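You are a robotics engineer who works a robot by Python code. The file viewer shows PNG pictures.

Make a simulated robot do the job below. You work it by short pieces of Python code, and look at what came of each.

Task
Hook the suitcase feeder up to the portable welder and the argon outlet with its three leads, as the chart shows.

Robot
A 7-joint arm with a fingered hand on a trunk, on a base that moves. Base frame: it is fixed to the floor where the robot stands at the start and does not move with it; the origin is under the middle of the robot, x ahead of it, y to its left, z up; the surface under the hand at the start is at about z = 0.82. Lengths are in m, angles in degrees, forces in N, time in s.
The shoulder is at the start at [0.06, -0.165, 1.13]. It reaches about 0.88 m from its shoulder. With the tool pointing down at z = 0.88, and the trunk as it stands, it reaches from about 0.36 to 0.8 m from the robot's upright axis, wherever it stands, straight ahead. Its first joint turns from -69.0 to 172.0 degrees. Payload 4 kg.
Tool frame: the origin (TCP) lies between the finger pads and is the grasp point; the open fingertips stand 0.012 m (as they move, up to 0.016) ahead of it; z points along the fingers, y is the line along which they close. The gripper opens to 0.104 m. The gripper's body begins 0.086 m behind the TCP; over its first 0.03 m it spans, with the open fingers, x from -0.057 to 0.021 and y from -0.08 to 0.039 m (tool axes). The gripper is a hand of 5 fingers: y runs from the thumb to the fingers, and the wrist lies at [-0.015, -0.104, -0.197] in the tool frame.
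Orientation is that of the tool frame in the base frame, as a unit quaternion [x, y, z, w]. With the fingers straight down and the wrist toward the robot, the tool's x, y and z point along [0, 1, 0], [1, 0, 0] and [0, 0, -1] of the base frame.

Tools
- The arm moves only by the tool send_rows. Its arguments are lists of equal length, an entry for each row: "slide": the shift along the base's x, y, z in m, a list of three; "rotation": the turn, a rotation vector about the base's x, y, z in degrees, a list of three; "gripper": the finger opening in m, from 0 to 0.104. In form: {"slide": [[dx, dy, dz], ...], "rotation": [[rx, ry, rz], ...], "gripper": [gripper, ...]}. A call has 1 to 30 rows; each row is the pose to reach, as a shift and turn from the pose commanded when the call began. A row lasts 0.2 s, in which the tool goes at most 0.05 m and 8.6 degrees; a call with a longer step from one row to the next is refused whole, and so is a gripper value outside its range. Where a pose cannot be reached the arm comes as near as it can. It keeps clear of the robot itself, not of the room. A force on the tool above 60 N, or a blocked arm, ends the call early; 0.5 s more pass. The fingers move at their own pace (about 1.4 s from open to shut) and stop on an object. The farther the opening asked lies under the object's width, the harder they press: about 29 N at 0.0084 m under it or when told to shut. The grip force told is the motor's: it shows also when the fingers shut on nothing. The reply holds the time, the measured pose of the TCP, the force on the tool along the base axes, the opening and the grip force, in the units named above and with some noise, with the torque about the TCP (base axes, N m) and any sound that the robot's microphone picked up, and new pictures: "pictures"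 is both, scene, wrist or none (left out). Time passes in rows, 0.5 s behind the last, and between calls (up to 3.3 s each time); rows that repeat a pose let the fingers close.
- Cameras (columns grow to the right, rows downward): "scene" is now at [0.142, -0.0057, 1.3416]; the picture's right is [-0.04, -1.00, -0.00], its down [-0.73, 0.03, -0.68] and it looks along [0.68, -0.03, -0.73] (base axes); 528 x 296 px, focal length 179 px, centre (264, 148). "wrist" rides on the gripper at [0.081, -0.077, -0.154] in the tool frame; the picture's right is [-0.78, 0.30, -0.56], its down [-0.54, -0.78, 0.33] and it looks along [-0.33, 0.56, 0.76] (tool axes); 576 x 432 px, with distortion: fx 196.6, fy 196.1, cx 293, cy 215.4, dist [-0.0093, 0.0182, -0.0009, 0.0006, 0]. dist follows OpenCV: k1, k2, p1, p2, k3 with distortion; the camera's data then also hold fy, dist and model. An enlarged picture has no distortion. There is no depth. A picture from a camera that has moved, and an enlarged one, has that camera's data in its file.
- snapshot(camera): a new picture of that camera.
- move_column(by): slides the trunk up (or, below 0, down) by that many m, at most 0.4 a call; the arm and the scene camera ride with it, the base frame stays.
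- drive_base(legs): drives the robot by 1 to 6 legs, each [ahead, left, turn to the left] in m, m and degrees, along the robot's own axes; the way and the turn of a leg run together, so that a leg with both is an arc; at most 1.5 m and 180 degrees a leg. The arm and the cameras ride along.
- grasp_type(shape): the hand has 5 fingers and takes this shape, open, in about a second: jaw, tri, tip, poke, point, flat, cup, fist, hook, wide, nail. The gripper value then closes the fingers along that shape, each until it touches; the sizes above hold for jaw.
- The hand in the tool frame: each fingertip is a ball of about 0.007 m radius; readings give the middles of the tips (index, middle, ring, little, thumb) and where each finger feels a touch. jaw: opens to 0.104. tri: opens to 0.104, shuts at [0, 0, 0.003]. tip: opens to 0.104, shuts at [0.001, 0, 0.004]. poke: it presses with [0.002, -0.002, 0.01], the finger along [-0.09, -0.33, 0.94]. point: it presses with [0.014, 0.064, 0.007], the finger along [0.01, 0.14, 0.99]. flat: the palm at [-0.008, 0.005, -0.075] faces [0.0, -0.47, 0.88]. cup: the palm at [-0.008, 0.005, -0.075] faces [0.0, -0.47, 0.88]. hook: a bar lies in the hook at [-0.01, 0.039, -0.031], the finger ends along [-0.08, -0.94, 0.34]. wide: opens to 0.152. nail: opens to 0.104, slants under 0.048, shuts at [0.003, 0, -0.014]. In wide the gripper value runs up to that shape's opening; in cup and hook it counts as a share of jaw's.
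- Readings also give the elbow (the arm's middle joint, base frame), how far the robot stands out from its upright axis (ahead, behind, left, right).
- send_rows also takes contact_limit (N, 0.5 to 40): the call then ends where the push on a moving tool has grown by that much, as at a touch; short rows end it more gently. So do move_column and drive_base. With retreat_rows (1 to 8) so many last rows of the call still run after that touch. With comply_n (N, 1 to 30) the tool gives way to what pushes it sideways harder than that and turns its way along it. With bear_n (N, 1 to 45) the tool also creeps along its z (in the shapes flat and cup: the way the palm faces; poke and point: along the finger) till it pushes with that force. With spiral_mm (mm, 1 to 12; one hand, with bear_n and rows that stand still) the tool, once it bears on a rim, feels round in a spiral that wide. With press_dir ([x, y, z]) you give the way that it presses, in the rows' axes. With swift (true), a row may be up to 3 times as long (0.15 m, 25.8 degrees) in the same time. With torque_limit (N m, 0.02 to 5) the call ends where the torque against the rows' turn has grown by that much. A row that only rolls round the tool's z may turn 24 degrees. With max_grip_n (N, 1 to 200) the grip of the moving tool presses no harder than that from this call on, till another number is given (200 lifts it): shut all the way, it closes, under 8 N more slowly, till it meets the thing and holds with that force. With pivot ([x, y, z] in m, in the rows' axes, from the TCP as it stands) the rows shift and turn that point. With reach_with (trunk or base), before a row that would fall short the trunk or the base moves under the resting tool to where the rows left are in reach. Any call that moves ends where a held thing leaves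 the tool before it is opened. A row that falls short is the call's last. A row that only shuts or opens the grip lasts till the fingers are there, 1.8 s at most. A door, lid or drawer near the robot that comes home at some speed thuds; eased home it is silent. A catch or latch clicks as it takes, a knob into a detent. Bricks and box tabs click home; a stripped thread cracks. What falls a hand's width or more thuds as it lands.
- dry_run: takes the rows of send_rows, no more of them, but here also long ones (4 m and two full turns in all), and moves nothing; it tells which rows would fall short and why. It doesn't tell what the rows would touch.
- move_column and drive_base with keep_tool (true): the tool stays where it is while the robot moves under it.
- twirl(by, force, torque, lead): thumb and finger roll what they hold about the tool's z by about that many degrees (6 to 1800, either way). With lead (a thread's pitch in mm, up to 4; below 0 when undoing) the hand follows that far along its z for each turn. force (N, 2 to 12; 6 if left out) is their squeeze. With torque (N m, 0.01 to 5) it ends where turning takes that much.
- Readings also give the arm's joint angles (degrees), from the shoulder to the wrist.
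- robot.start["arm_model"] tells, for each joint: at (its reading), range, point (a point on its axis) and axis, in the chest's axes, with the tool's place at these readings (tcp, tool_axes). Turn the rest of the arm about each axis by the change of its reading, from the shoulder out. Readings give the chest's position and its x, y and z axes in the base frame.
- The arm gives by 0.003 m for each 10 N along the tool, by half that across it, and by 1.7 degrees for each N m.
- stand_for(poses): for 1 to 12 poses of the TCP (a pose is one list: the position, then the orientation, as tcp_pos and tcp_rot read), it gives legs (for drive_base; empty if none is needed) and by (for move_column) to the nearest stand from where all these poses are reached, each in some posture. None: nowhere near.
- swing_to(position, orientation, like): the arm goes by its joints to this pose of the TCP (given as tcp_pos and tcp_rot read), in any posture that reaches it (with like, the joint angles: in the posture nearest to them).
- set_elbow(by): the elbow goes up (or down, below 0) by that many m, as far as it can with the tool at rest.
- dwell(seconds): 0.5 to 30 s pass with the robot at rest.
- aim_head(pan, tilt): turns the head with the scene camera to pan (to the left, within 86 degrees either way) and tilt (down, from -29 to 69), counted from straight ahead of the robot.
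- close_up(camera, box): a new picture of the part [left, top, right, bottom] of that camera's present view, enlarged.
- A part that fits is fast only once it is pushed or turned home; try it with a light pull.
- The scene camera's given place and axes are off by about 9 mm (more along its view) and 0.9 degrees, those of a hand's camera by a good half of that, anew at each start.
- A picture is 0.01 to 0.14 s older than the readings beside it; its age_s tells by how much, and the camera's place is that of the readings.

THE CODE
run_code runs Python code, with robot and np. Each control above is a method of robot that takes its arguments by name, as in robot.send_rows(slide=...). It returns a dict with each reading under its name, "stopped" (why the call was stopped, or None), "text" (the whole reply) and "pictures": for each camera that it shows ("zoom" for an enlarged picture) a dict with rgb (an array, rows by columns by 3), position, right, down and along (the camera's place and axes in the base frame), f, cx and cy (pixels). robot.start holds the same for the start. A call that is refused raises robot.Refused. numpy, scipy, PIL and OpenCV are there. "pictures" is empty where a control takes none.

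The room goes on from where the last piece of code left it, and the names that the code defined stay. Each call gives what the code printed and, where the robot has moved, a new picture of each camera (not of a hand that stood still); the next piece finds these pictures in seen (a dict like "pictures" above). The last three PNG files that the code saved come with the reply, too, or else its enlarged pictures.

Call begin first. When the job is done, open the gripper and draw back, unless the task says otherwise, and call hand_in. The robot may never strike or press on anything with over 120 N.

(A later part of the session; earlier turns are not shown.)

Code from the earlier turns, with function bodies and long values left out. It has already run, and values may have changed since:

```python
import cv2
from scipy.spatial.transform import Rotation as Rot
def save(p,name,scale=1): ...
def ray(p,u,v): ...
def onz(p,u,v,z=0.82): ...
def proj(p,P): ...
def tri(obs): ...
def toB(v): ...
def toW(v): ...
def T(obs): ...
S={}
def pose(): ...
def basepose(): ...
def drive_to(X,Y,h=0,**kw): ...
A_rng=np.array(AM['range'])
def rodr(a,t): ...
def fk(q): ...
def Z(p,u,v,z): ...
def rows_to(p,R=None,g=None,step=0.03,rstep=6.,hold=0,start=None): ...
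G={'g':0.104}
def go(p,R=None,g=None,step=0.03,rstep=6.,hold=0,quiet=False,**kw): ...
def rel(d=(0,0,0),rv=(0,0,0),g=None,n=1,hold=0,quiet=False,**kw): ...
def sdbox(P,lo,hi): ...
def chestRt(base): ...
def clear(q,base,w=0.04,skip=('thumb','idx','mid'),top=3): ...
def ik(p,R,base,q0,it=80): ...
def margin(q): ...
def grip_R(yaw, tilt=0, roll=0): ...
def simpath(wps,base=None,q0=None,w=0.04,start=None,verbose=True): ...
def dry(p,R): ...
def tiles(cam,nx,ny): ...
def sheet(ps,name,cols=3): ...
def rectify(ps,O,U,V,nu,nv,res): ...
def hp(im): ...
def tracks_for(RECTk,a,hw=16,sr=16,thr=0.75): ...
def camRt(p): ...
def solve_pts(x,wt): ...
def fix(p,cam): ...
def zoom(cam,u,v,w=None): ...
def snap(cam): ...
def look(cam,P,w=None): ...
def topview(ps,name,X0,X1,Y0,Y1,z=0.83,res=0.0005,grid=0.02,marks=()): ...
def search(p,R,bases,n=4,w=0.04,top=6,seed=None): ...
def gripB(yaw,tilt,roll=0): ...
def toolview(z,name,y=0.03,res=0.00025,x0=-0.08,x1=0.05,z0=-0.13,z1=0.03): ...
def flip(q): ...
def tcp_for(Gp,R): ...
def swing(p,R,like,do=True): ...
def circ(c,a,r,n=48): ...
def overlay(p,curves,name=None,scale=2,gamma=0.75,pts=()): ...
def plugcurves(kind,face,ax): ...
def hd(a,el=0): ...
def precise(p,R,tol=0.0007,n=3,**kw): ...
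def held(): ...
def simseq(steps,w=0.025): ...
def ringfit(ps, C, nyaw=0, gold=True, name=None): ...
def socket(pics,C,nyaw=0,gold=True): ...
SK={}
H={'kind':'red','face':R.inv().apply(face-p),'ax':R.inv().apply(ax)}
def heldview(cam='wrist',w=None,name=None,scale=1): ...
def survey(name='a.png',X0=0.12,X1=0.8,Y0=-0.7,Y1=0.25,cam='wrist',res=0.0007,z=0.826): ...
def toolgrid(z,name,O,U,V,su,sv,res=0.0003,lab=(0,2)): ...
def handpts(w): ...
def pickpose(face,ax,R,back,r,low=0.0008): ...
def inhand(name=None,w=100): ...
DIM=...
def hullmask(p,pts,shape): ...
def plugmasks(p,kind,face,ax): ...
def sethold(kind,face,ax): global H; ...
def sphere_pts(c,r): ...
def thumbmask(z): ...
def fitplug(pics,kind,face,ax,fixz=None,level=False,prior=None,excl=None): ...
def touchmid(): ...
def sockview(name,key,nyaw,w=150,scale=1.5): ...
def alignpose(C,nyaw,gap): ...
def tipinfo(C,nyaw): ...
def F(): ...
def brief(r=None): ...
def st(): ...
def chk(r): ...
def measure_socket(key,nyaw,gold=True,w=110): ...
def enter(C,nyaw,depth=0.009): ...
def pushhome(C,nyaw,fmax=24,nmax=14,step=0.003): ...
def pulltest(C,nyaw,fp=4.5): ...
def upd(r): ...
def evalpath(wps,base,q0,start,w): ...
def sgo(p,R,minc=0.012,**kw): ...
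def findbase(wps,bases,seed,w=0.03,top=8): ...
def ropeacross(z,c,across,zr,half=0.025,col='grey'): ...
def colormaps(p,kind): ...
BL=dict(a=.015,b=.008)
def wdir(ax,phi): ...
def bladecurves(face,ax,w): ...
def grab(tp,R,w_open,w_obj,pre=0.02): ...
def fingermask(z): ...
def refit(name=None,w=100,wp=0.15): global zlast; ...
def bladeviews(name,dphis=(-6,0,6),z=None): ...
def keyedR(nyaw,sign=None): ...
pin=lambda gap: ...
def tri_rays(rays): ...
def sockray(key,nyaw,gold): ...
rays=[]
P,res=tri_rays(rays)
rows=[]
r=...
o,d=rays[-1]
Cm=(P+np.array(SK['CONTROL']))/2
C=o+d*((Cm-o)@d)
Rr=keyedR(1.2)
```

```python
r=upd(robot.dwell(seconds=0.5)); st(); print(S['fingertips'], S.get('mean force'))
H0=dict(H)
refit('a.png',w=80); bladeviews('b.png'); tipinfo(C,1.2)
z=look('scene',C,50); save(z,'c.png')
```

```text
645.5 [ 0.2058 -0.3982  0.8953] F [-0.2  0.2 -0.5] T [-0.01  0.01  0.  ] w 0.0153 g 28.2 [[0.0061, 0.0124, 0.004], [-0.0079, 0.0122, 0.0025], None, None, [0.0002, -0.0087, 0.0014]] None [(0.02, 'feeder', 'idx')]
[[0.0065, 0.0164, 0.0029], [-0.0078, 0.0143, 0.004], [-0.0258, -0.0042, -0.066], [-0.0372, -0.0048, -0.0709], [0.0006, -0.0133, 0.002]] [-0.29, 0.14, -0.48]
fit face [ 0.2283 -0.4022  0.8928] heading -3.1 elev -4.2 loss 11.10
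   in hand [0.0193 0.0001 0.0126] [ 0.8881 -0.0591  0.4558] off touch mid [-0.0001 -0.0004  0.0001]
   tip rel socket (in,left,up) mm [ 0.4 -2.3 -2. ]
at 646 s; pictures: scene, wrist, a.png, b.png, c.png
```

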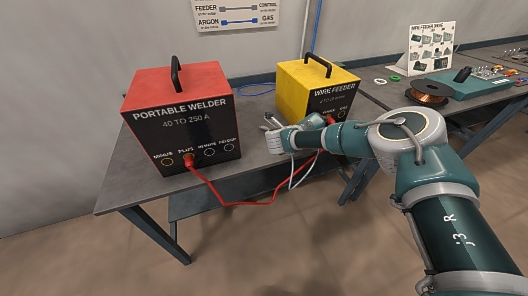

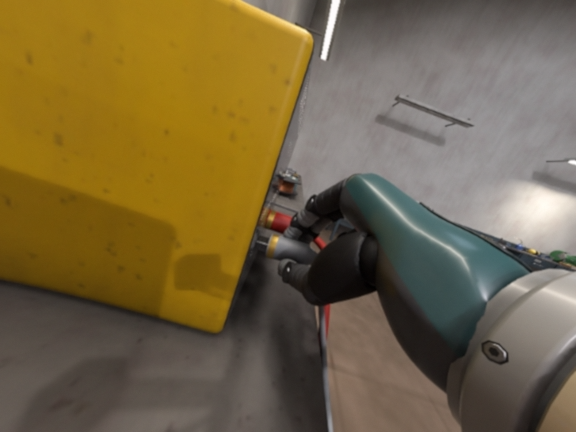

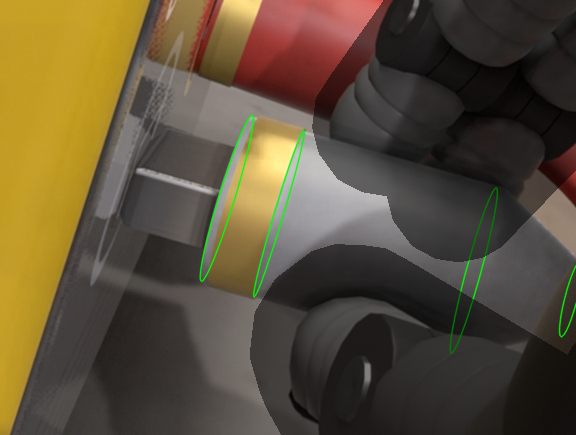

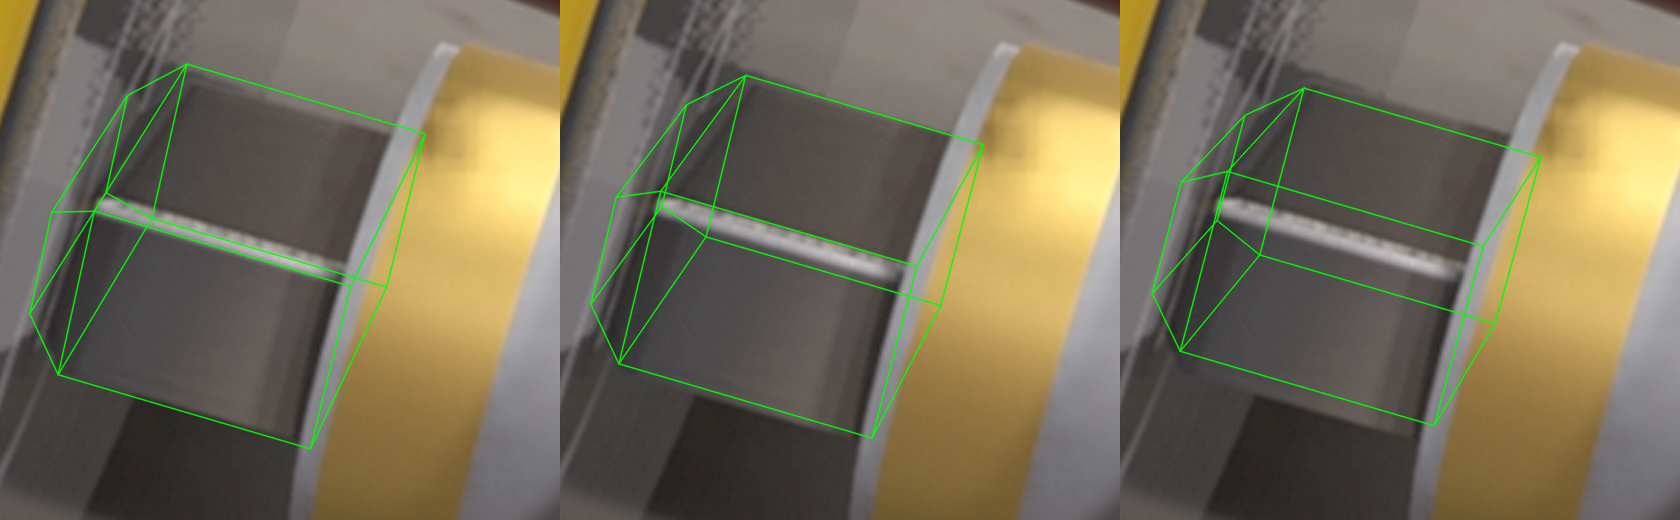

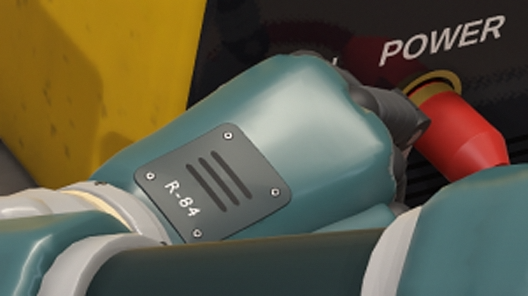

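```python
rel(-hd(1.2)*0.007,n=3,hold=2,quiet=True); st()
upd(robot.dwell(seconds=0.5)); refit(w=80)
z,uv,C2=measure_socket('CONTROL',1.2,gold=False)
o,d=rays[-1]; C=o+d*((-0.4028-o[1])/d[1]); print(C); SK['cur']=C
Rr=keyedR(1.2); precise(pin(0.006),Rr,step=0.008,rstep=3,contact_limit=4)
upd(robot.dwell(seconds=0.5)); refit('a.png',w=80); bladeviews('b.png'); tipinfo(C,1.2)
z=sockview('c.png','cur',1.2,w=80)
```

```text
646.7 [ 0.1989 -0.3966  0.8946] F [ 0.1  0.  -0.2] T [ 0.05 -0.04  0.  ] w 0.0153 g 28.2 [[0.0066, 0.0121, 0.0043], [-0.0085, 0.0126, 0.0037], None, None, [-0.0004, -0.009, 0.0018]] None [(0.029, 'feeder', 'idx')]
fit face [ 0.2209 -0.4009  0.893 ] heading -2.3 elev -4.6 loss 14.89
   in hand [0.0187 0.0011 0.0121] [ 0.8891 -0.0741  0.4517] off touch mid [ 0.0002  0.0012 -0.0002]
ring CONTROL score 0.69 r 0.016 on plane [ 0.1 -4.4 -0.8] nearest on ray [-0.4 -0.5  0.9]
[ 0.2413 -0.4028  0.8929]
t 649.8 | p [ 0.2    -0.4007  0.893 ] x [0.881 0.273 0.387] z [ 0.47  -0.604 -0.643] | q [  94    4 -128   76 -153   95  -31] base [ -0.367   0.039 -34.768   1.112]
  F [0.1 0.3 0.4] T [ 0.01 -0.02 -0.02] w 0.0149 g 27.7
  >> touch: [[0.007, 0.0117, 0.004], [-0.0082, 0.0126, 0.003], -, -, [-0.0003, -0.009, 0.0015]]
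fit face [ 0.2233 -0.4027  0.8923] heading 2.2 elev -0.0 loss 14.70
   in hand [ 0.0196 -0.0006  0.0128] [ 0.8898 -0.0876  0.4478] off touch mid [ 0.0001 -0.0001 -0.0001]
   tip rel socket (in,left,up) mm [-5.   0.7 -0.6]
tip-socket (along, left, up) [-0.005   0.0007 -0.0006]
at 650 s; pictures: scene, wrist, a.png, b.png, c.png
```

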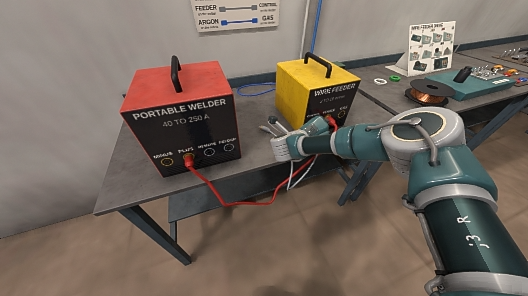

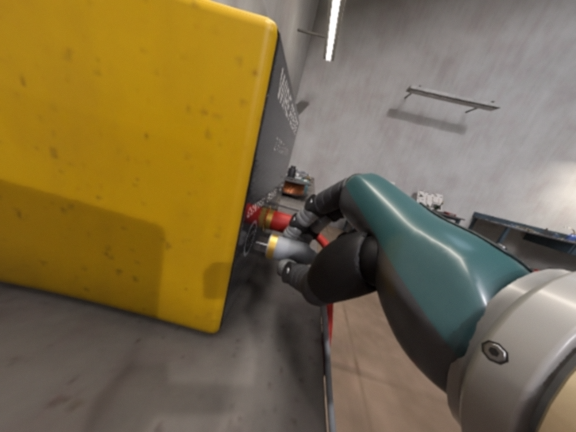

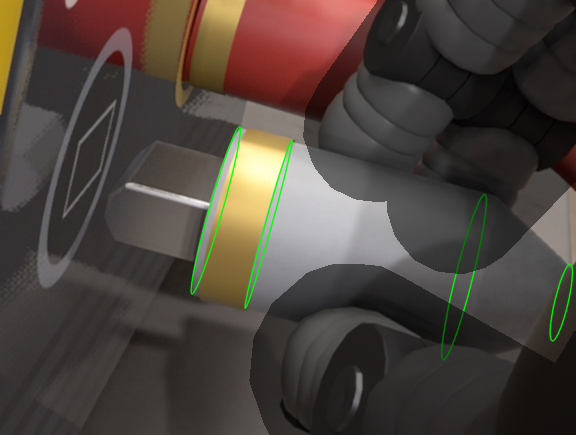

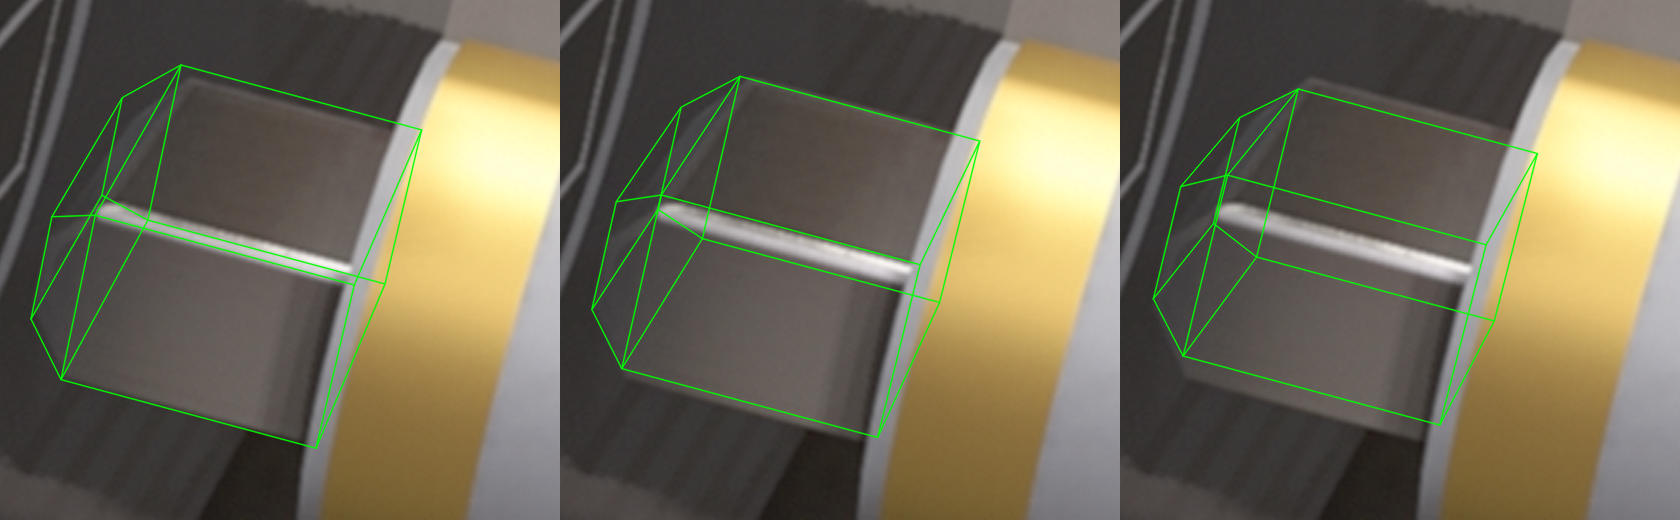

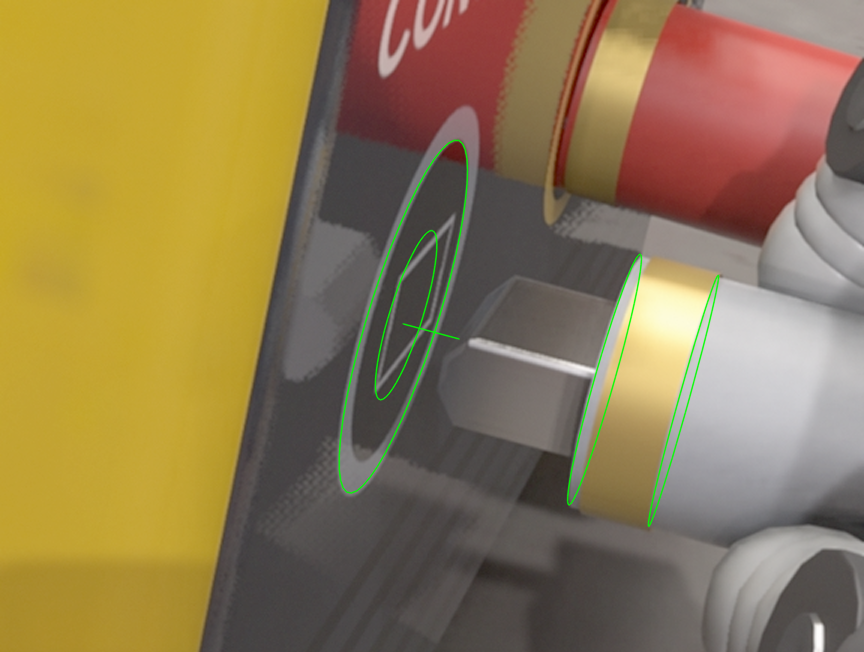

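```python
def servo(key,nyaw,gold,Cprev,w=80,name='c.png'):
    upd(robot.dwell(seconds=0.5)); refit(w=w); z,uv,_=measure_socket(key,nyaw,gold=gold,w=90)
    o,d=ray(z,*uv); o=toB(o); d=toB(d); C=o+d*((Cprev-o)@d); SK['cur']=C
    sockview(name,'cur',nyaw,w=w); return C,tipinfo(C,nyaw)
C,d=servo('CONTROL',1.2,False,np.array([0.2413,-0.4020,0.8945])); print(C)
rel(-d[1]*hd(91.2)-d[2]*np.array([0,0,1.]),n=2,hold=2,quiet=True)
C,d=servo('CONTROL',1.2,False,C); print(C)
```

```text
fit face [ 0.2232 -0.4031  0.8924] heading 1.8 elev -0.4 loss 14.75
   in hand [ 0.0195 -0.0004  0.0131] [ 0.8855 -0.086   0.4566] off touch mid [-0.0001 -0.      0.0002]
ring CONTROL score 0.81 r 0.016 on plane [ 0.1 -2.6 -0.2] nearest on ray [-0.4 -0.5  0.8]
tip-socket (along, left, up) [-0.0049 -0.0004 -0.0023]
   tip rel socket (in,left,up) mm [-4.9 -0.4 -2.3]
[ 0.2411 -0.4021  0.8947]
fit face [ 0.2231 -0.4038  0.8924] heading 2.1 elev -0.4 loss 15.14
   in hand [ 0.0197 -0.0004  0.0126] [ 0.8867 -0.0894  0.4536] off touch mid [0.     0.0002 0.    ]
ring CONTROL score 0.81 r 0.016 on plane [ 0.1 -2.6 -0.2] nearest on ray [-0.4 -0.5  0.8]
tip-socket (along, left, up) [-0.005  -0.0011 -0.0023]
   tip rel socket (in,left,up) mm [-5.  -1.1 -2.3]
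[ 0.2411 -0.4021  0.8947]
at 652 s; pictures: scene, wrist, c.png
```

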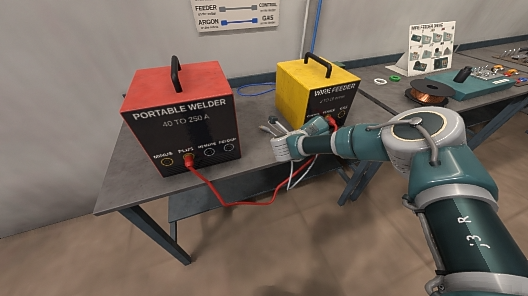

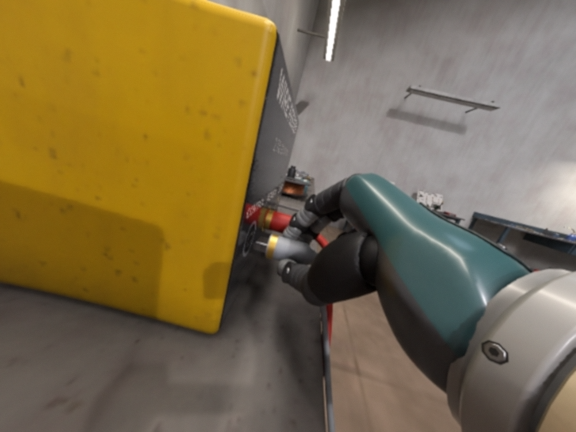

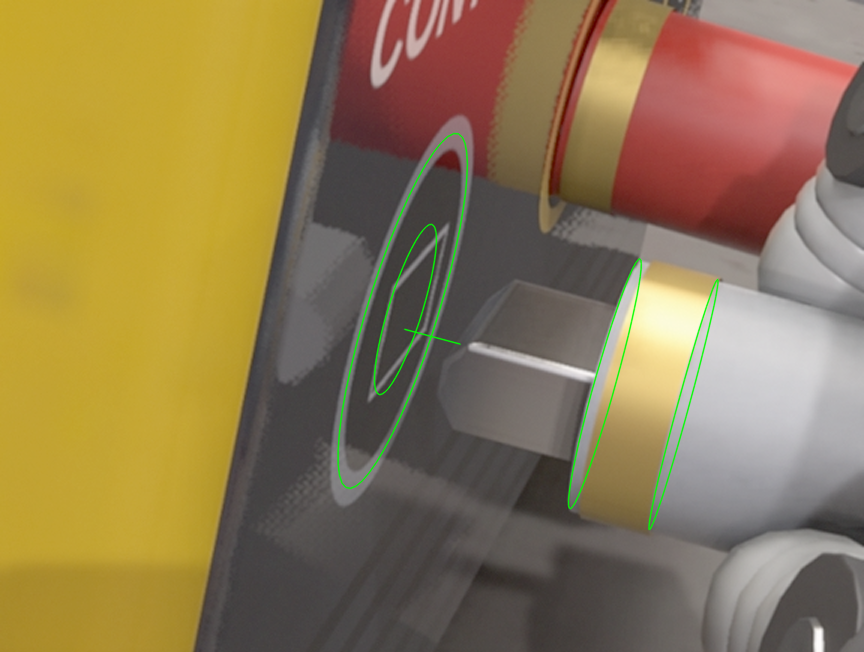

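```python
def center(C,nyaw,tol=0.0006,n=6,gain=0.9):
    for i in range(n):
        d=tipinfo(C,nyaw)
        if abs(d[1])<tol*1.3 and abs(d[2])<tol: break
        rel(gain*(-d[1]*hd(nyaw+90)-d[2]*np.array([0,0,1.])),n=1,hold=3,quiet=True)
center(C,1.2); st(); print(S['joint angles'])
C,d=servo('CONTROL',1.2,False,C); print(C)
```

```text
tip rel socket (in,left,up) mm [-5.  -1.1 -2.3]
   tip rel socket (in,left,up) mm [-4.9 -0.   0.7]
   tip rel socket (in,left,up) mm [-4.3  2.3  0.3]
   tip rel socket (in,left,up) mm [-3.3 -2.2 -1. ]
   tip rel socket (in,left,up) mm [-3.1  0.5  0.3]
    656.1 [ 0.2016 -0.4002  0.8957] F [-0.  -0.  -0.6] T [ 0.01 -0.02 -0.01] w 0.0145 g 25.1 [[0.009, 0.0126, 0.0038], [-0.0078, 0.0113, 0.0025], None, None, [0.0021, -0.0097, 0.0014]] None [(0.025, 'feeder', 'idx')]
[94.6, 3.5, -127.6, 76.1, -152.5, 95.5, -31.2]
fit face [ 0.2269 -0.4083  0.887 ] heading -15.2 elev -33.8 loss 13.86
   in hand [ 0.0167 -0.001   0.0223] [ 0.4299 -0.2519  0.867 ] off touch mid [ 0.0042  0.0042 -0.0009]
ring CONTROL score 0.8 r 0.0156 on plane [-0.   1.8  2.4] nearest on ray [ 0.5 -0.5  1.3]
tip-socket (along, left, up) [-0.0048 -0.0089 -0.0154]
   tip rel socket (in,left,up) mm [ -4.8  -8.9 -15.4]
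[ 0.242  -0.4022  0.8952]
at 657 s; pictures: scene, wrist, c.png
```

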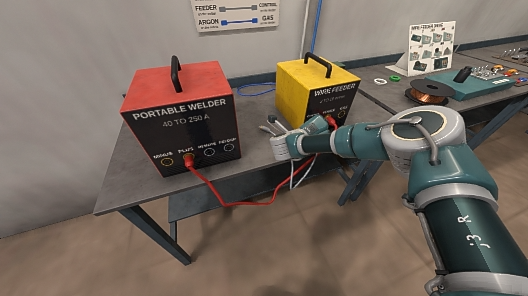

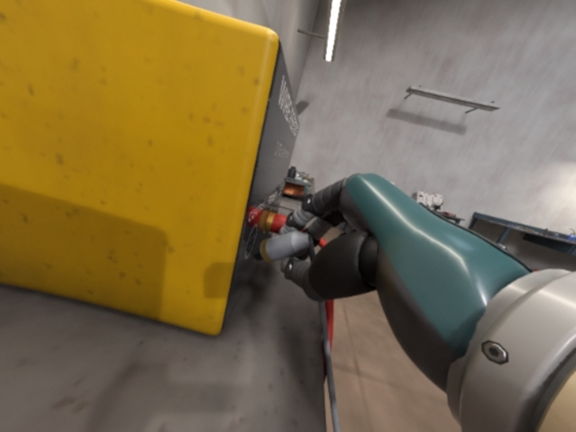

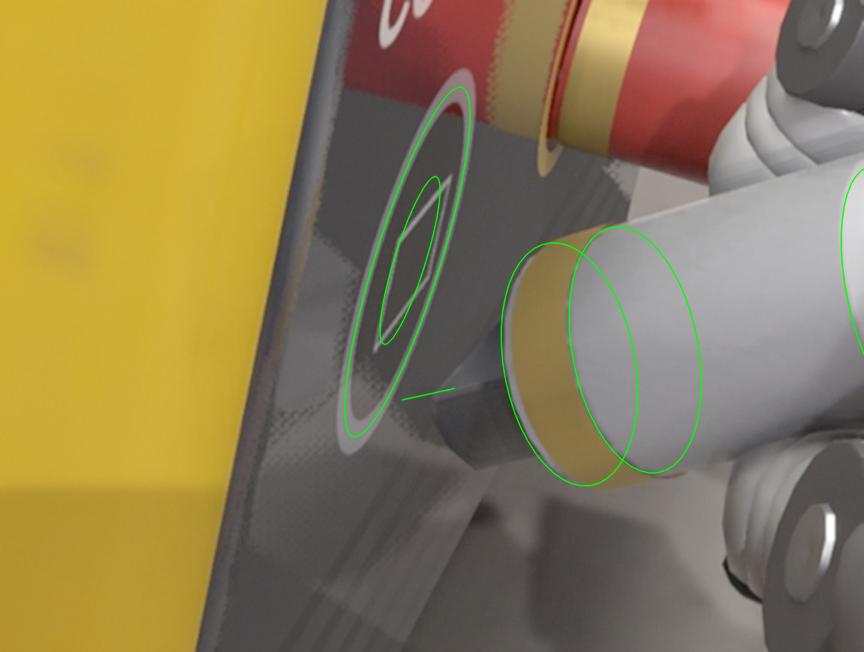

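```python
p,R=pose()
sgo([0.188,-0.385,0.875],R,step=0.015)
sgo([0.20,-0.325,0.858],R,step=0.02,minc=0.008)
print(S['fingertips'])
```

```text
658.2 [ 0.1897 -0.3842  0.8745] F [0.6 0.1 0.3] T [-0.02 -0.01  0.  ] w 0.0083 g 2.7 [[0.0087, 0.0098, 0.0028], None, None, None, [0.0025, -0.0086, 0.0028]] None [(0.038, 'feeder', 'idx')]
    660.2 [ 0.1973 -0.3262  0.8581] F [-0.1  0.9 -0.4] T [-0.02  0.01  0.  ] w 0.0084 g 2.7 [[0.009, 0.0096, 0.0039], None, None, None, [0.0035, -0.0093, 0.0027]] None [(0.019, 'welder', 'cam')]
[[0.0086, 0.0139, 0.0052], [-0.0082, 0.0096, 0.0035], [-0.0251, -0.0059, -0.0607], [-0.0375, -0.0062, -0.0675], [-0.0005, -0.0139, 0.0025]]
at 660 s; pictures: scene, wrist
```

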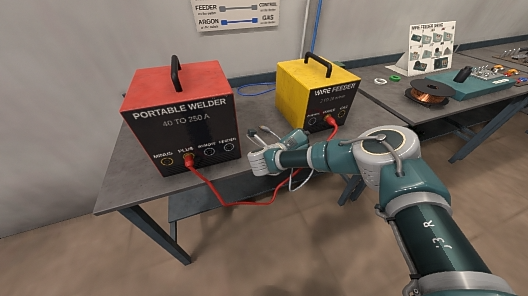

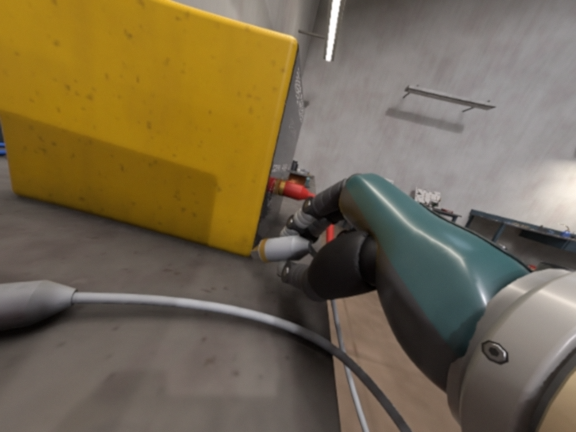

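```python
p,R=pose()
sgo([0.203,-0.332,0.843],R,step=0.005,minc=0.008,contact_limit=3,hold=1)
z=look('wrist',pose()[0],130); save(z,'a.png')
rel(g=0.03,hold=2,quiet=True); st()
z=look('wrist',pose()[0],130); save(z,'b.png')
```

```text
661.8 [ 0.2013 -0.3325  0.8441] F [ 0.7 -0.3  0.2] T [ 0.02  0.02 -0.01] w 0.0084 g 3.0 [[0.009, 0.0097, 0.0042], None, None, None, [0.0035, -0.0085, 0.0026]] None [(0.023, 'welder', 'cam')]
    665.1 [ 0.2004 -0.3319  0.8453] F [-0.3 -0.4  0.8] T [0.03 0.01 0.01] w 0.0315 g 0.0 [None, None, None, None, [-0.0047, -0.024, 0.0108]] None [(0.025, 'welder', 'cam')]
at 666 s; pictures: scene, wrist, a.png, b.png
```

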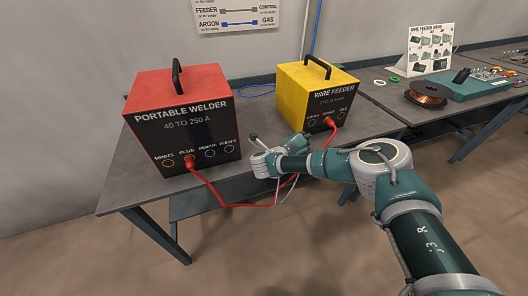

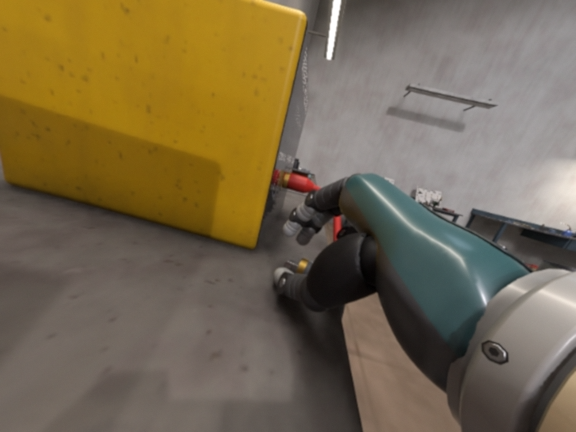

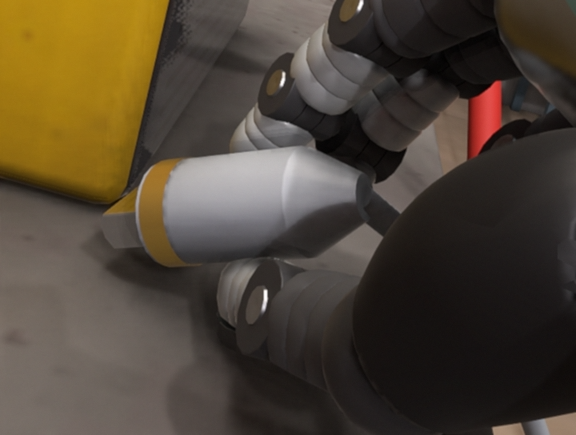

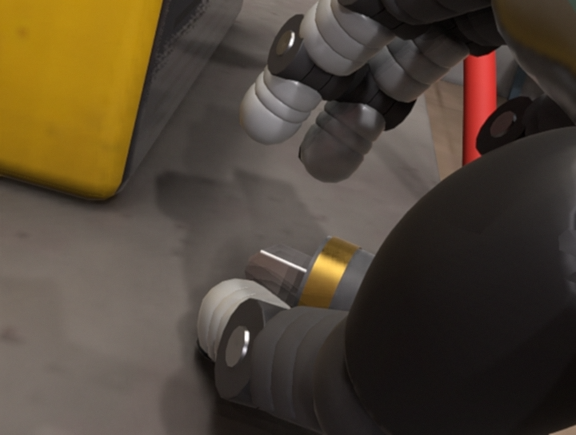

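```python
z=look('wrist',pose()[0],130)
rel([0,0.003,0.012],n=3,hold=1,quiet=True); st()
z=look('wrist',pose()[0]+[0,0,-0.02],130); save(z,'a.png')
p,R=pose(); sgo(p+[-0.03,0.0,0.04],R,step=0.012,hold=1)
z=look('wrist',[0.18,-0.34,0.83],150); save(z,'b.png')
z=look('scene',[0.18,-0.34,0.83],110); save(z,'c.png')
```

```text
667.7 [ 0.2039 -0.3269  0.8562] F [ 0.4 -0.5 -0.4] T [-0.01 -0.02 -0.02] w 0.0303 g 0.0 None None [(0.02, 'welder', 'cam')]
    669.1 [ 0.1726 -0.3287  0.8985] F [-0.2  0.2  0. ] T [-0.02 -0.03  0.  ] w 0.0303 g 0.1 None None [(0.033, 'welder', 'cam')]
at 669 s; pictures: scene, wrist, a.png, b.png, c.png
```

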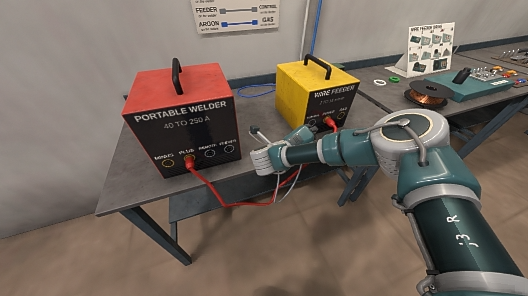

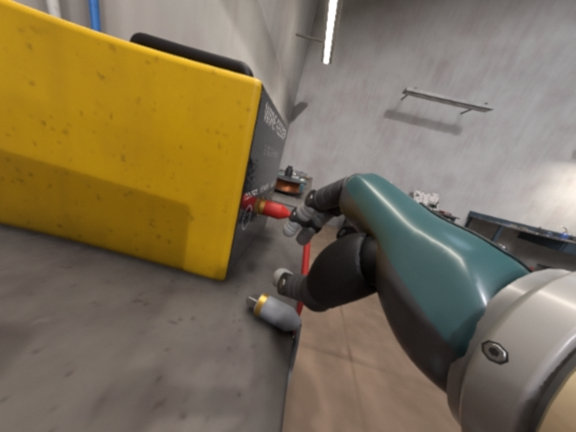

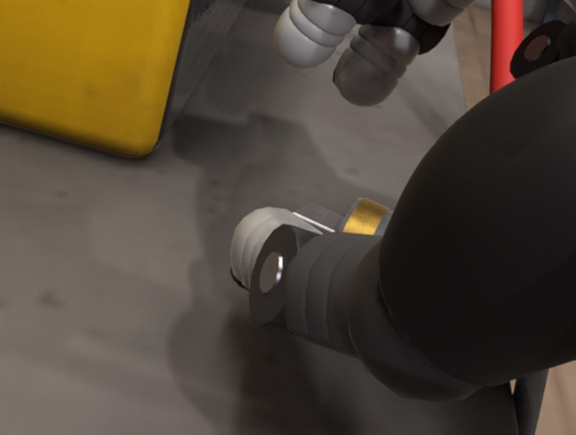

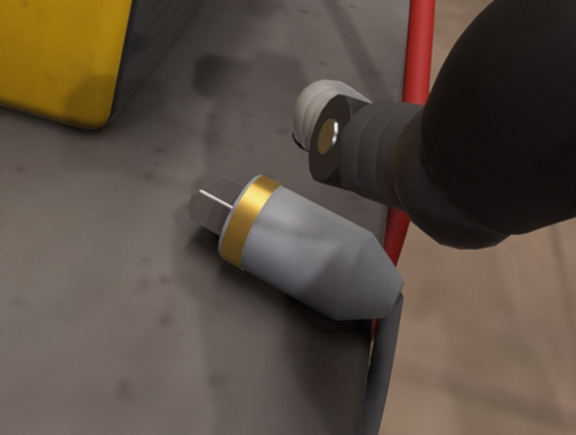

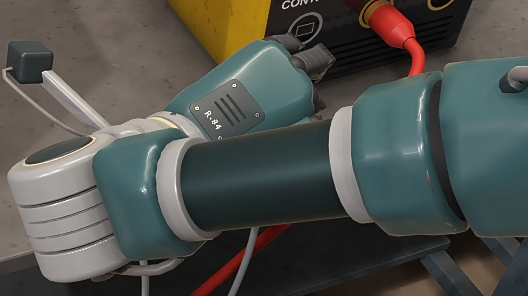

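```python
upd(robot.dwell(seconds=0.5)); print(DIM,BL)
z1=look('wrist',[0.18,-0.34,0.83],120)
f,a=fitplug([z1],'grey',[0.195,-0.345,0.830],hd(0),fixz=0.830,level=True,excl=[thumbmask(z1)])
f2,a2=fitplug([z1],'grey',f,a,fixz=0.832,excl=[thumbmask(z1)])
overlay(z1,plugcurves('grey',f,a),'a.png',1.5); overlay(z1,plugcurves('grey',f2,a2),'b.png',1.5)
```

```text
{'red': {'R': 0.0125, 'Rg': 0.0128, 'L': 0.034, 'Lc': 0.048, 'rc': 0.0062, 'rp': 0.0068, 'Lp': 0.0225}, 'blue': {'R': 0.009, 'Rg': 0.0093, 'L': 0.032, 'Lc': 0.046, 'rc': 0.005, 'rp': 0.003, 'Lp': 0.016}, 'grey': {'R': 0.0108, 'Rg': 0.011, 'L': 0.033, 'Lc': 0.046, 'rc': 0.005, 'rp': 0.009, 'Lp': 0.013}} {'a': 0.0142, 'b': 0.008}
fit face [ 0.1927 -0.3356  0.83  ] heading -15.4 elev 0.0 loss 6.64
fit face [ 0.193  -0.3336  0.832 ] heading -13.0 elev 2.5 loss 6.90
at 670 s; pictures: scene, wrist, a.png, b.png
```

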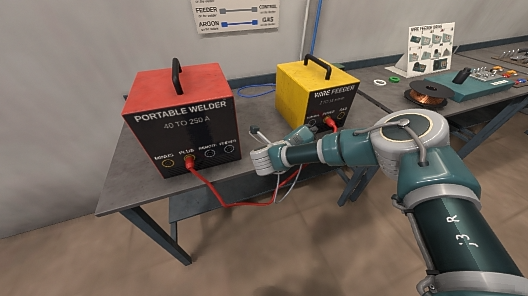

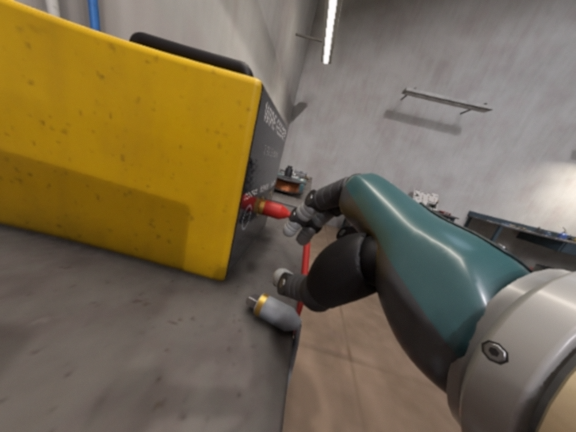

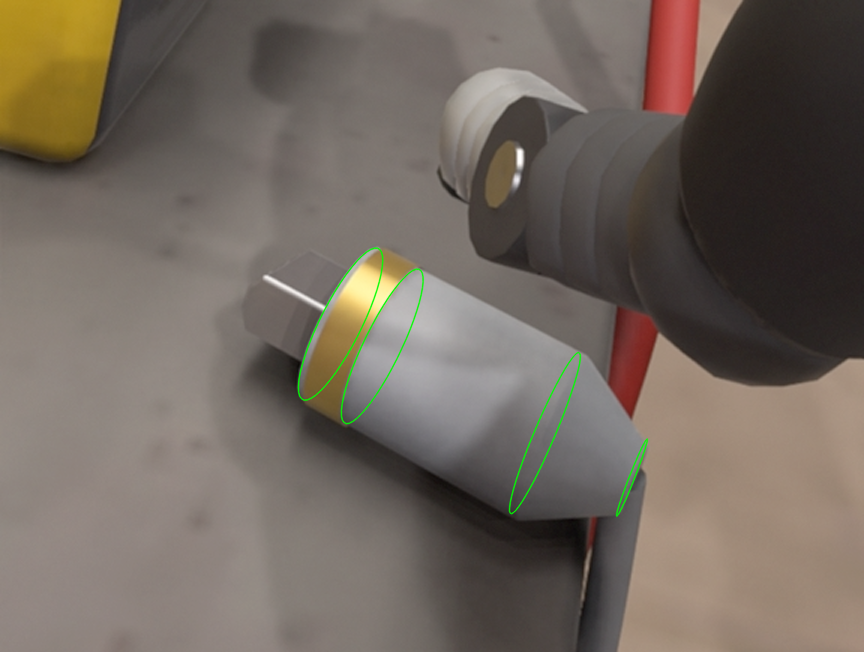

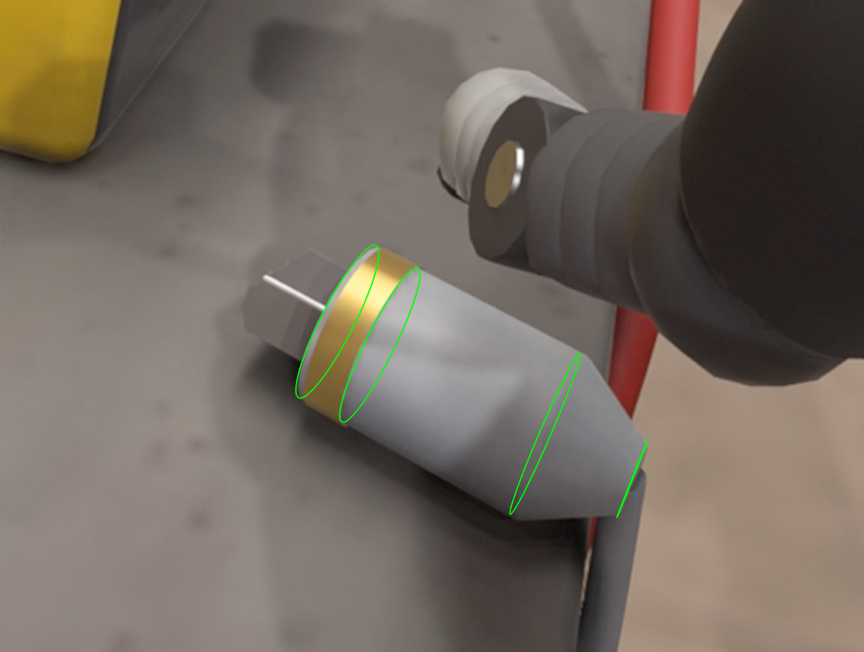

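```python
fG,aG=f,a
def phiviews(z,f,a,phis,name,sc=3,hw=200):
    c=((proj(z,toW(f+.006*a))+.5)*sc).astype(int); ims=[]
    for ph in phis:
        im=overlay(z,bladecurves(f,a,wdir(a,ph)),None,sc); im=np.ascontiguousarray(im[max(0,c[1]-hw):c[1]+hw,max(0,c[0]-hw):c[0]+hw]); cv2.putText(im,str(ph),(5,25),0,.8,(255,255,0),2); ims.append(im)
    sheet(ims,name,4)
z2=look('wrist',f,70); f,a=fitplug([z2],'grey',f,a,fixz=0.830,level=True,excl=[thumbmask(z2)])
phiviews(z2,f,a,[-40,-30,-20,-10,0,10,20,30],'a.png',sc=2,hw=180)
```

```text
fit face [ 0.1928 -0.3355  0.83  ] heading -14.5 elev 0.0 loss 8.49
at 670 s; pictures: a.png
```

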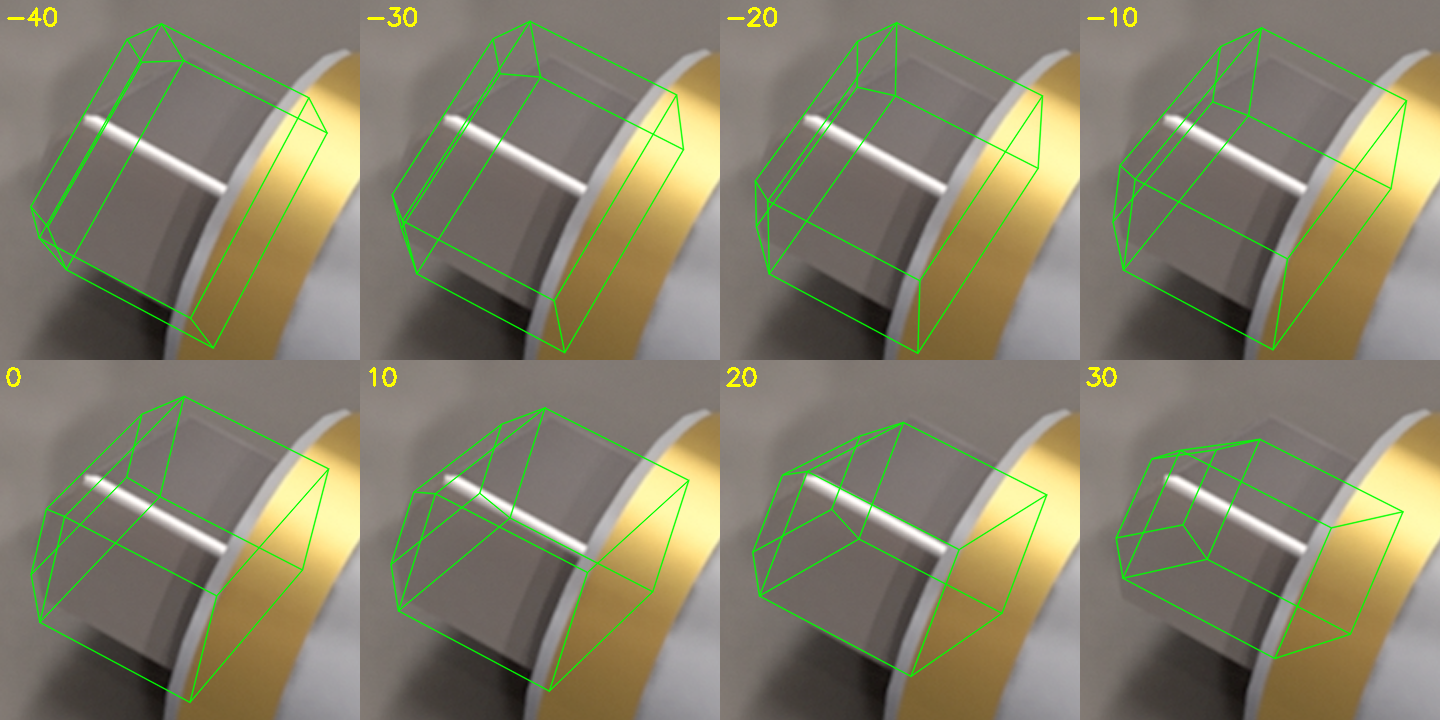

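```python
fG,aG=f,a; phi=18
Rp=grip_R(-14.5,7,0); tp=pickpose(fG,aG,Rp,0.021,0.0108,0.001)
Ri=grip_R(1.2,7,-18); Cc=np.array(SK['CONTROL'])
wps=[(tp+[0,0,.05],Rp),(tp,Rp),(tp+[0,0,.06],Rp),(Cc-hd(1.2)*0.07,Ri),(Cc-hd(1.2)*0.021,Ri)]
bases=[[X,Y,h,z] for X in (-0.45,-0.37,-0.3) for Y in (-0.2,-0.08,0.04) for h in (-35,-20,-5) for z in (1.12,1.22,1.32)]
findbase(wps,bases,S['joint angles'],w=0.03,top=10); print(basepose(), A_rng)
```

```text
tip heights [0.0106 0.0085 0.0111]
25 [-0.45, -0.08, -5, 1.32] (0.005, 'feeder', 'idx') [  72.   16. -103.   48. -122.   89.  -36.] [  70.    9. -113.   31. -133.   81.  -52.]
24 [-0.37, 0.04, -20, 1.32] (0.005, 'feeder', 'idx') [  74.   18. -107.   60. -125.   85.  -39.] [  73.   12. -117.   45. -137.   77.  -51.]
24 [-0.37, 0.04, -5, 1.32] (0.005, 'feeder', 'idx') [  75.   39. -109.   73. -123.   85.  -31.] [  76.   34. -118.   62. -137.   80.  -43.]
24 [-0.45, 0.04, -5, 1.22] (0.005, 'feeder', 'idx') [  83.   32. -106.   59. -117.   90.  -45.] [  83.   27. -115.   47. -131.   80.  -59.]
21 [-0.3, 0.04, -35, 1.32] (0.005, 'feeder', 'idx') [  73.    9. -109.   68. -129.   88.  -37.] [  74.    3. -119.   55. -141.   80.  -48.]
20 [-0.3, 0.04, -20, 1.32] (0.005, 'feeder', 'idx') [  74.   29. -109.   80. -127.   89.  -29.] [  76.   24. -119.   70. -141.   84.  -41.]
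20 [-0.3, 0.04, -5, 1.32] (0.005, 'feeder', 'idx') [  75.   48. -112.   91. -126.   88.  -23.] [  77.   44. -120.   81. -141.   86.  -34.]
20 [-0.37, 0.04, -20, 1.22] (0.005, 'feeder', 'idx') [  83.   23. -105.   72. -121.   94.  -40.] [  84.   19. -115.   61. -135.   86.  -53.]
19 [-0.37, -0.08, -20, 1.32] (0.005, 'feeder', 'idx') [  71.    8. -104.   62. -126.   95.  -30.] [  72.    3. -115.   50. -137.   88.  -45.]
19 [-0.37, 0.04, -5, 1.22] (0.005, 'feeder', 'idx') [  85.   45. -107.   84. -119.   95.  -34.] [  86.   41. -116.   75. -136.   89.  -48.]
(np.float64(-0.3683202640054038), np.float64(0.03978131625511692), np.float64(-34.76768675344002), np.float64(1.1181)) [[ -66.  170.]
 [ -23.  147.]
 [-147.  147.]
 [   2.  144.]
 [-164.  164.]
 [-115.  115.]
 [-172.  172.]]
at 670 s; pictures: none, as the robot has not moved
```

```python
p,R=pose()
sgo([0.14,-0.35,0.93],R,g=0.036)
r=upd(robot.move_column(by=0.1,keep_tool=True)); chk(r)
simseq([('go',tp+[-0.02,0,0.09],Rp),('keep',[-0.37,0.04,-20,1.22]),('keep',[-0.37,0.04,-20,1.3]),('go',tp+[0,0,0.04],Rp)])
sgo(tp+[-0.02,0,0.09],Rp)
r=drive_to(-0.37,0.04,-20,keep_tool=True); chk(r)
r=upd(robot.move_column(by=float(1.3-basepose()[3]),keep_tool=True)); chk(r)
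sgo(tp+[0,0.0,0.045],Rp,hold=1); upd(robot.dwell(seconds=0.5))
z2=look('wrist',fG-0.015*aG,90); f,a=fitplug([z2],'grey',fG,aG,fixz=0.830,level=True,excl=[thumbmask(z2)|fingermask(z2)])
overlay(z2,plugcurves('grey',f,a),'a.png',1.5); phiviews(z2,f,a,[6,12,18,24],'b.png',sc=3,hw=200)
```

```text
670.5 [ 0.1398 -0.3504  0.9295] F [ 0.7  0.4 -0.2] T [ 0.01  0.01 -0.03] w 0.0346 g 0.0 None None [(0.072, 'welder', 'cam')]
    672.6 [ 0.1402 -0.3503  0.9272] F [-0.6 -0.4 -1. ] T [ 0.    0.   -0.02] w 0.0346 g 0.1 None None [(0.072, 'welder', 'cam')]
[ 0.1521 -0.3301  0.9226] err 0.0000 margin 10 worst (0.069, 'welder', 'cam') q [  86.    7. -103.   67. -120.   97.  -45.] [(0.079, 'feeder', 'idx'), (0.089, 'welder', 'wrist')]
keep [ -0.37   0.04 -20.     1.22] tcp [ 0.1521 -0.3301  0.9226] err 0.0000 margin 16 worst (0.079, 'feeder', 'idx') q [  87.   28. -103.   80. -119.   99.  -39.]
keep [ -0.37   0.04 -20.     1.3 ] tcp [ 0.1521 -0.3301  0.9226] err 0.0000 margin 16 worst (0.079, 'feeder', 'idx') q [  79.   25. -106.   74. -123.   92.  -37.]
[ 0.1721 -0.3301  0.8726] err 0.0000 margin 26 worst (0.059, 'feeder', 'idx') q [  74.   19. -107.   61. -125.   86.  -39.] [(0.059, 'feeder', 'idx'), (0.077, 'bench', 'mid2')]
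    674.7 [ 0.152  -0.3293  0.9255] F [0.8 0.1 0.3] T [-0.   -0.01  0.  ] w 0.0346 g 0.0 None None [(0.08, 'feeder', 'idx')]
    677.6 [ 0.1511 -0.3329  0.9246] F [ 0.9  0.3 -0.1] T [0.02 0.   0.01] w 0.0346 g 0.0 None None [(0.084, 'feeder', 'idx')]
    679.5 [ 0.151  -0.3328  0.9239] F [-0.9  0.2 -1.1] T [-0.   -0.01 -0.03] w 0.0346 g 0.0 None None [(0.083, 'feeder', 'idx')]
    681.1 [ 0.1705 -0.3314  0.8796] F [-0.4  0.1  0.4] T [-0.01  0.03  0.03] w 0.0346 g 0.1 None None [(0.062, 'feeder', 'idx')]
fit face [ 0.1912 -0.3344  0.83  ] heading -16.0 elev 0.0 loss 7.27
at 682 s; pictures: scene, wrist, a.png, b.png
```

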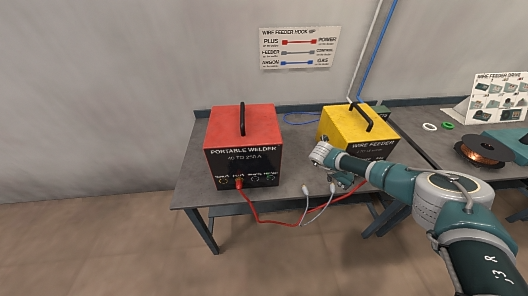

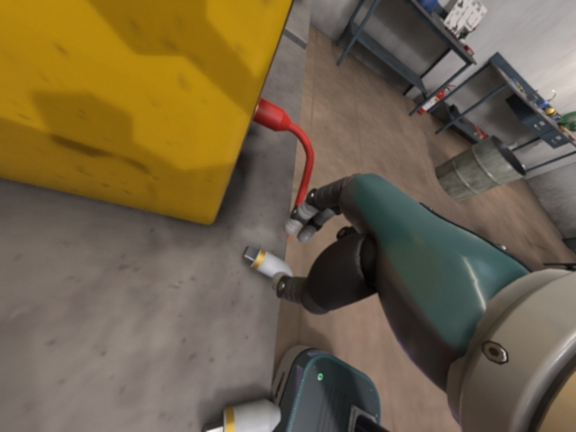

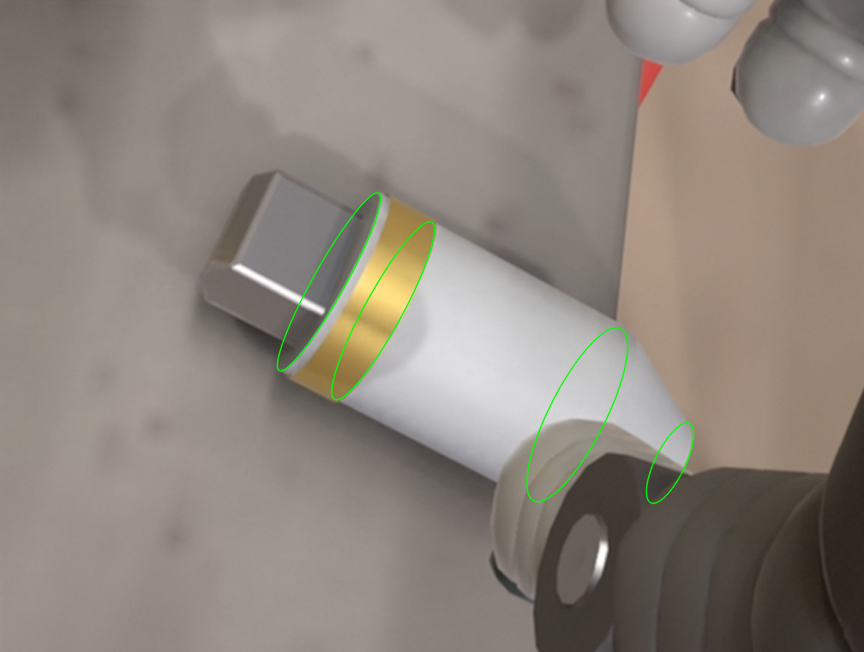

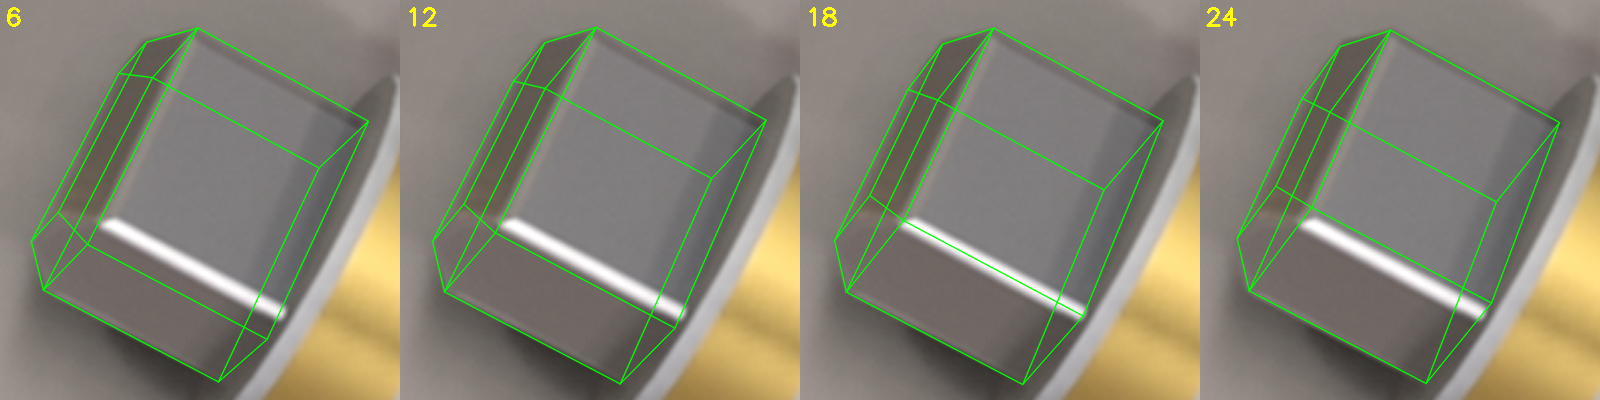

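```python
fG,aG=f,a
z=look('scene',[0.18,-0.27,0.82],90); save(z,'a.png')
hdg=np.degrees(np.arctan2(aG[1],aG[0])); Rp=grip_R(hdg,7,0); tp=pickpose(fG,aG,Rp,0.021,0.0108,0.001); print(tp)
grab(tp,Rp,0.034,0.0216)
z=look('wrist',fG-0.015*aG,90); save(z,'b.png')
```

```text
tip heights [0.0106 0.0085 0.0111]
[ 0.1706 -0.3285  0.8326]
t 684.7 | p [ 0.1712 -0.3271  0.8518] x [ 0.954 -0.277  0.118] z [ 0.113 -0.032 -0.993] | q [  73   16 -108   58 -124   85  -38] base [ -0.369   0.041 -20.328   1.302]
  F [ 0.3 -1.4 -0.1] T [0.   0.03 0.01] w 0.034 g 0.0
    690.3 [ 0.1698 -0.3294  0.8338] F [-0.1 -0.3  2. ] T [-0.05  0.05  0.03] w 0.0278 g 0.1 [None, [-0.0122, 0.0179, 0.0116], None, None, None] None [(0.041, 'bench', 'mid2')]
at 690 s; pictures: scene, wrist, a.png, b.png
```

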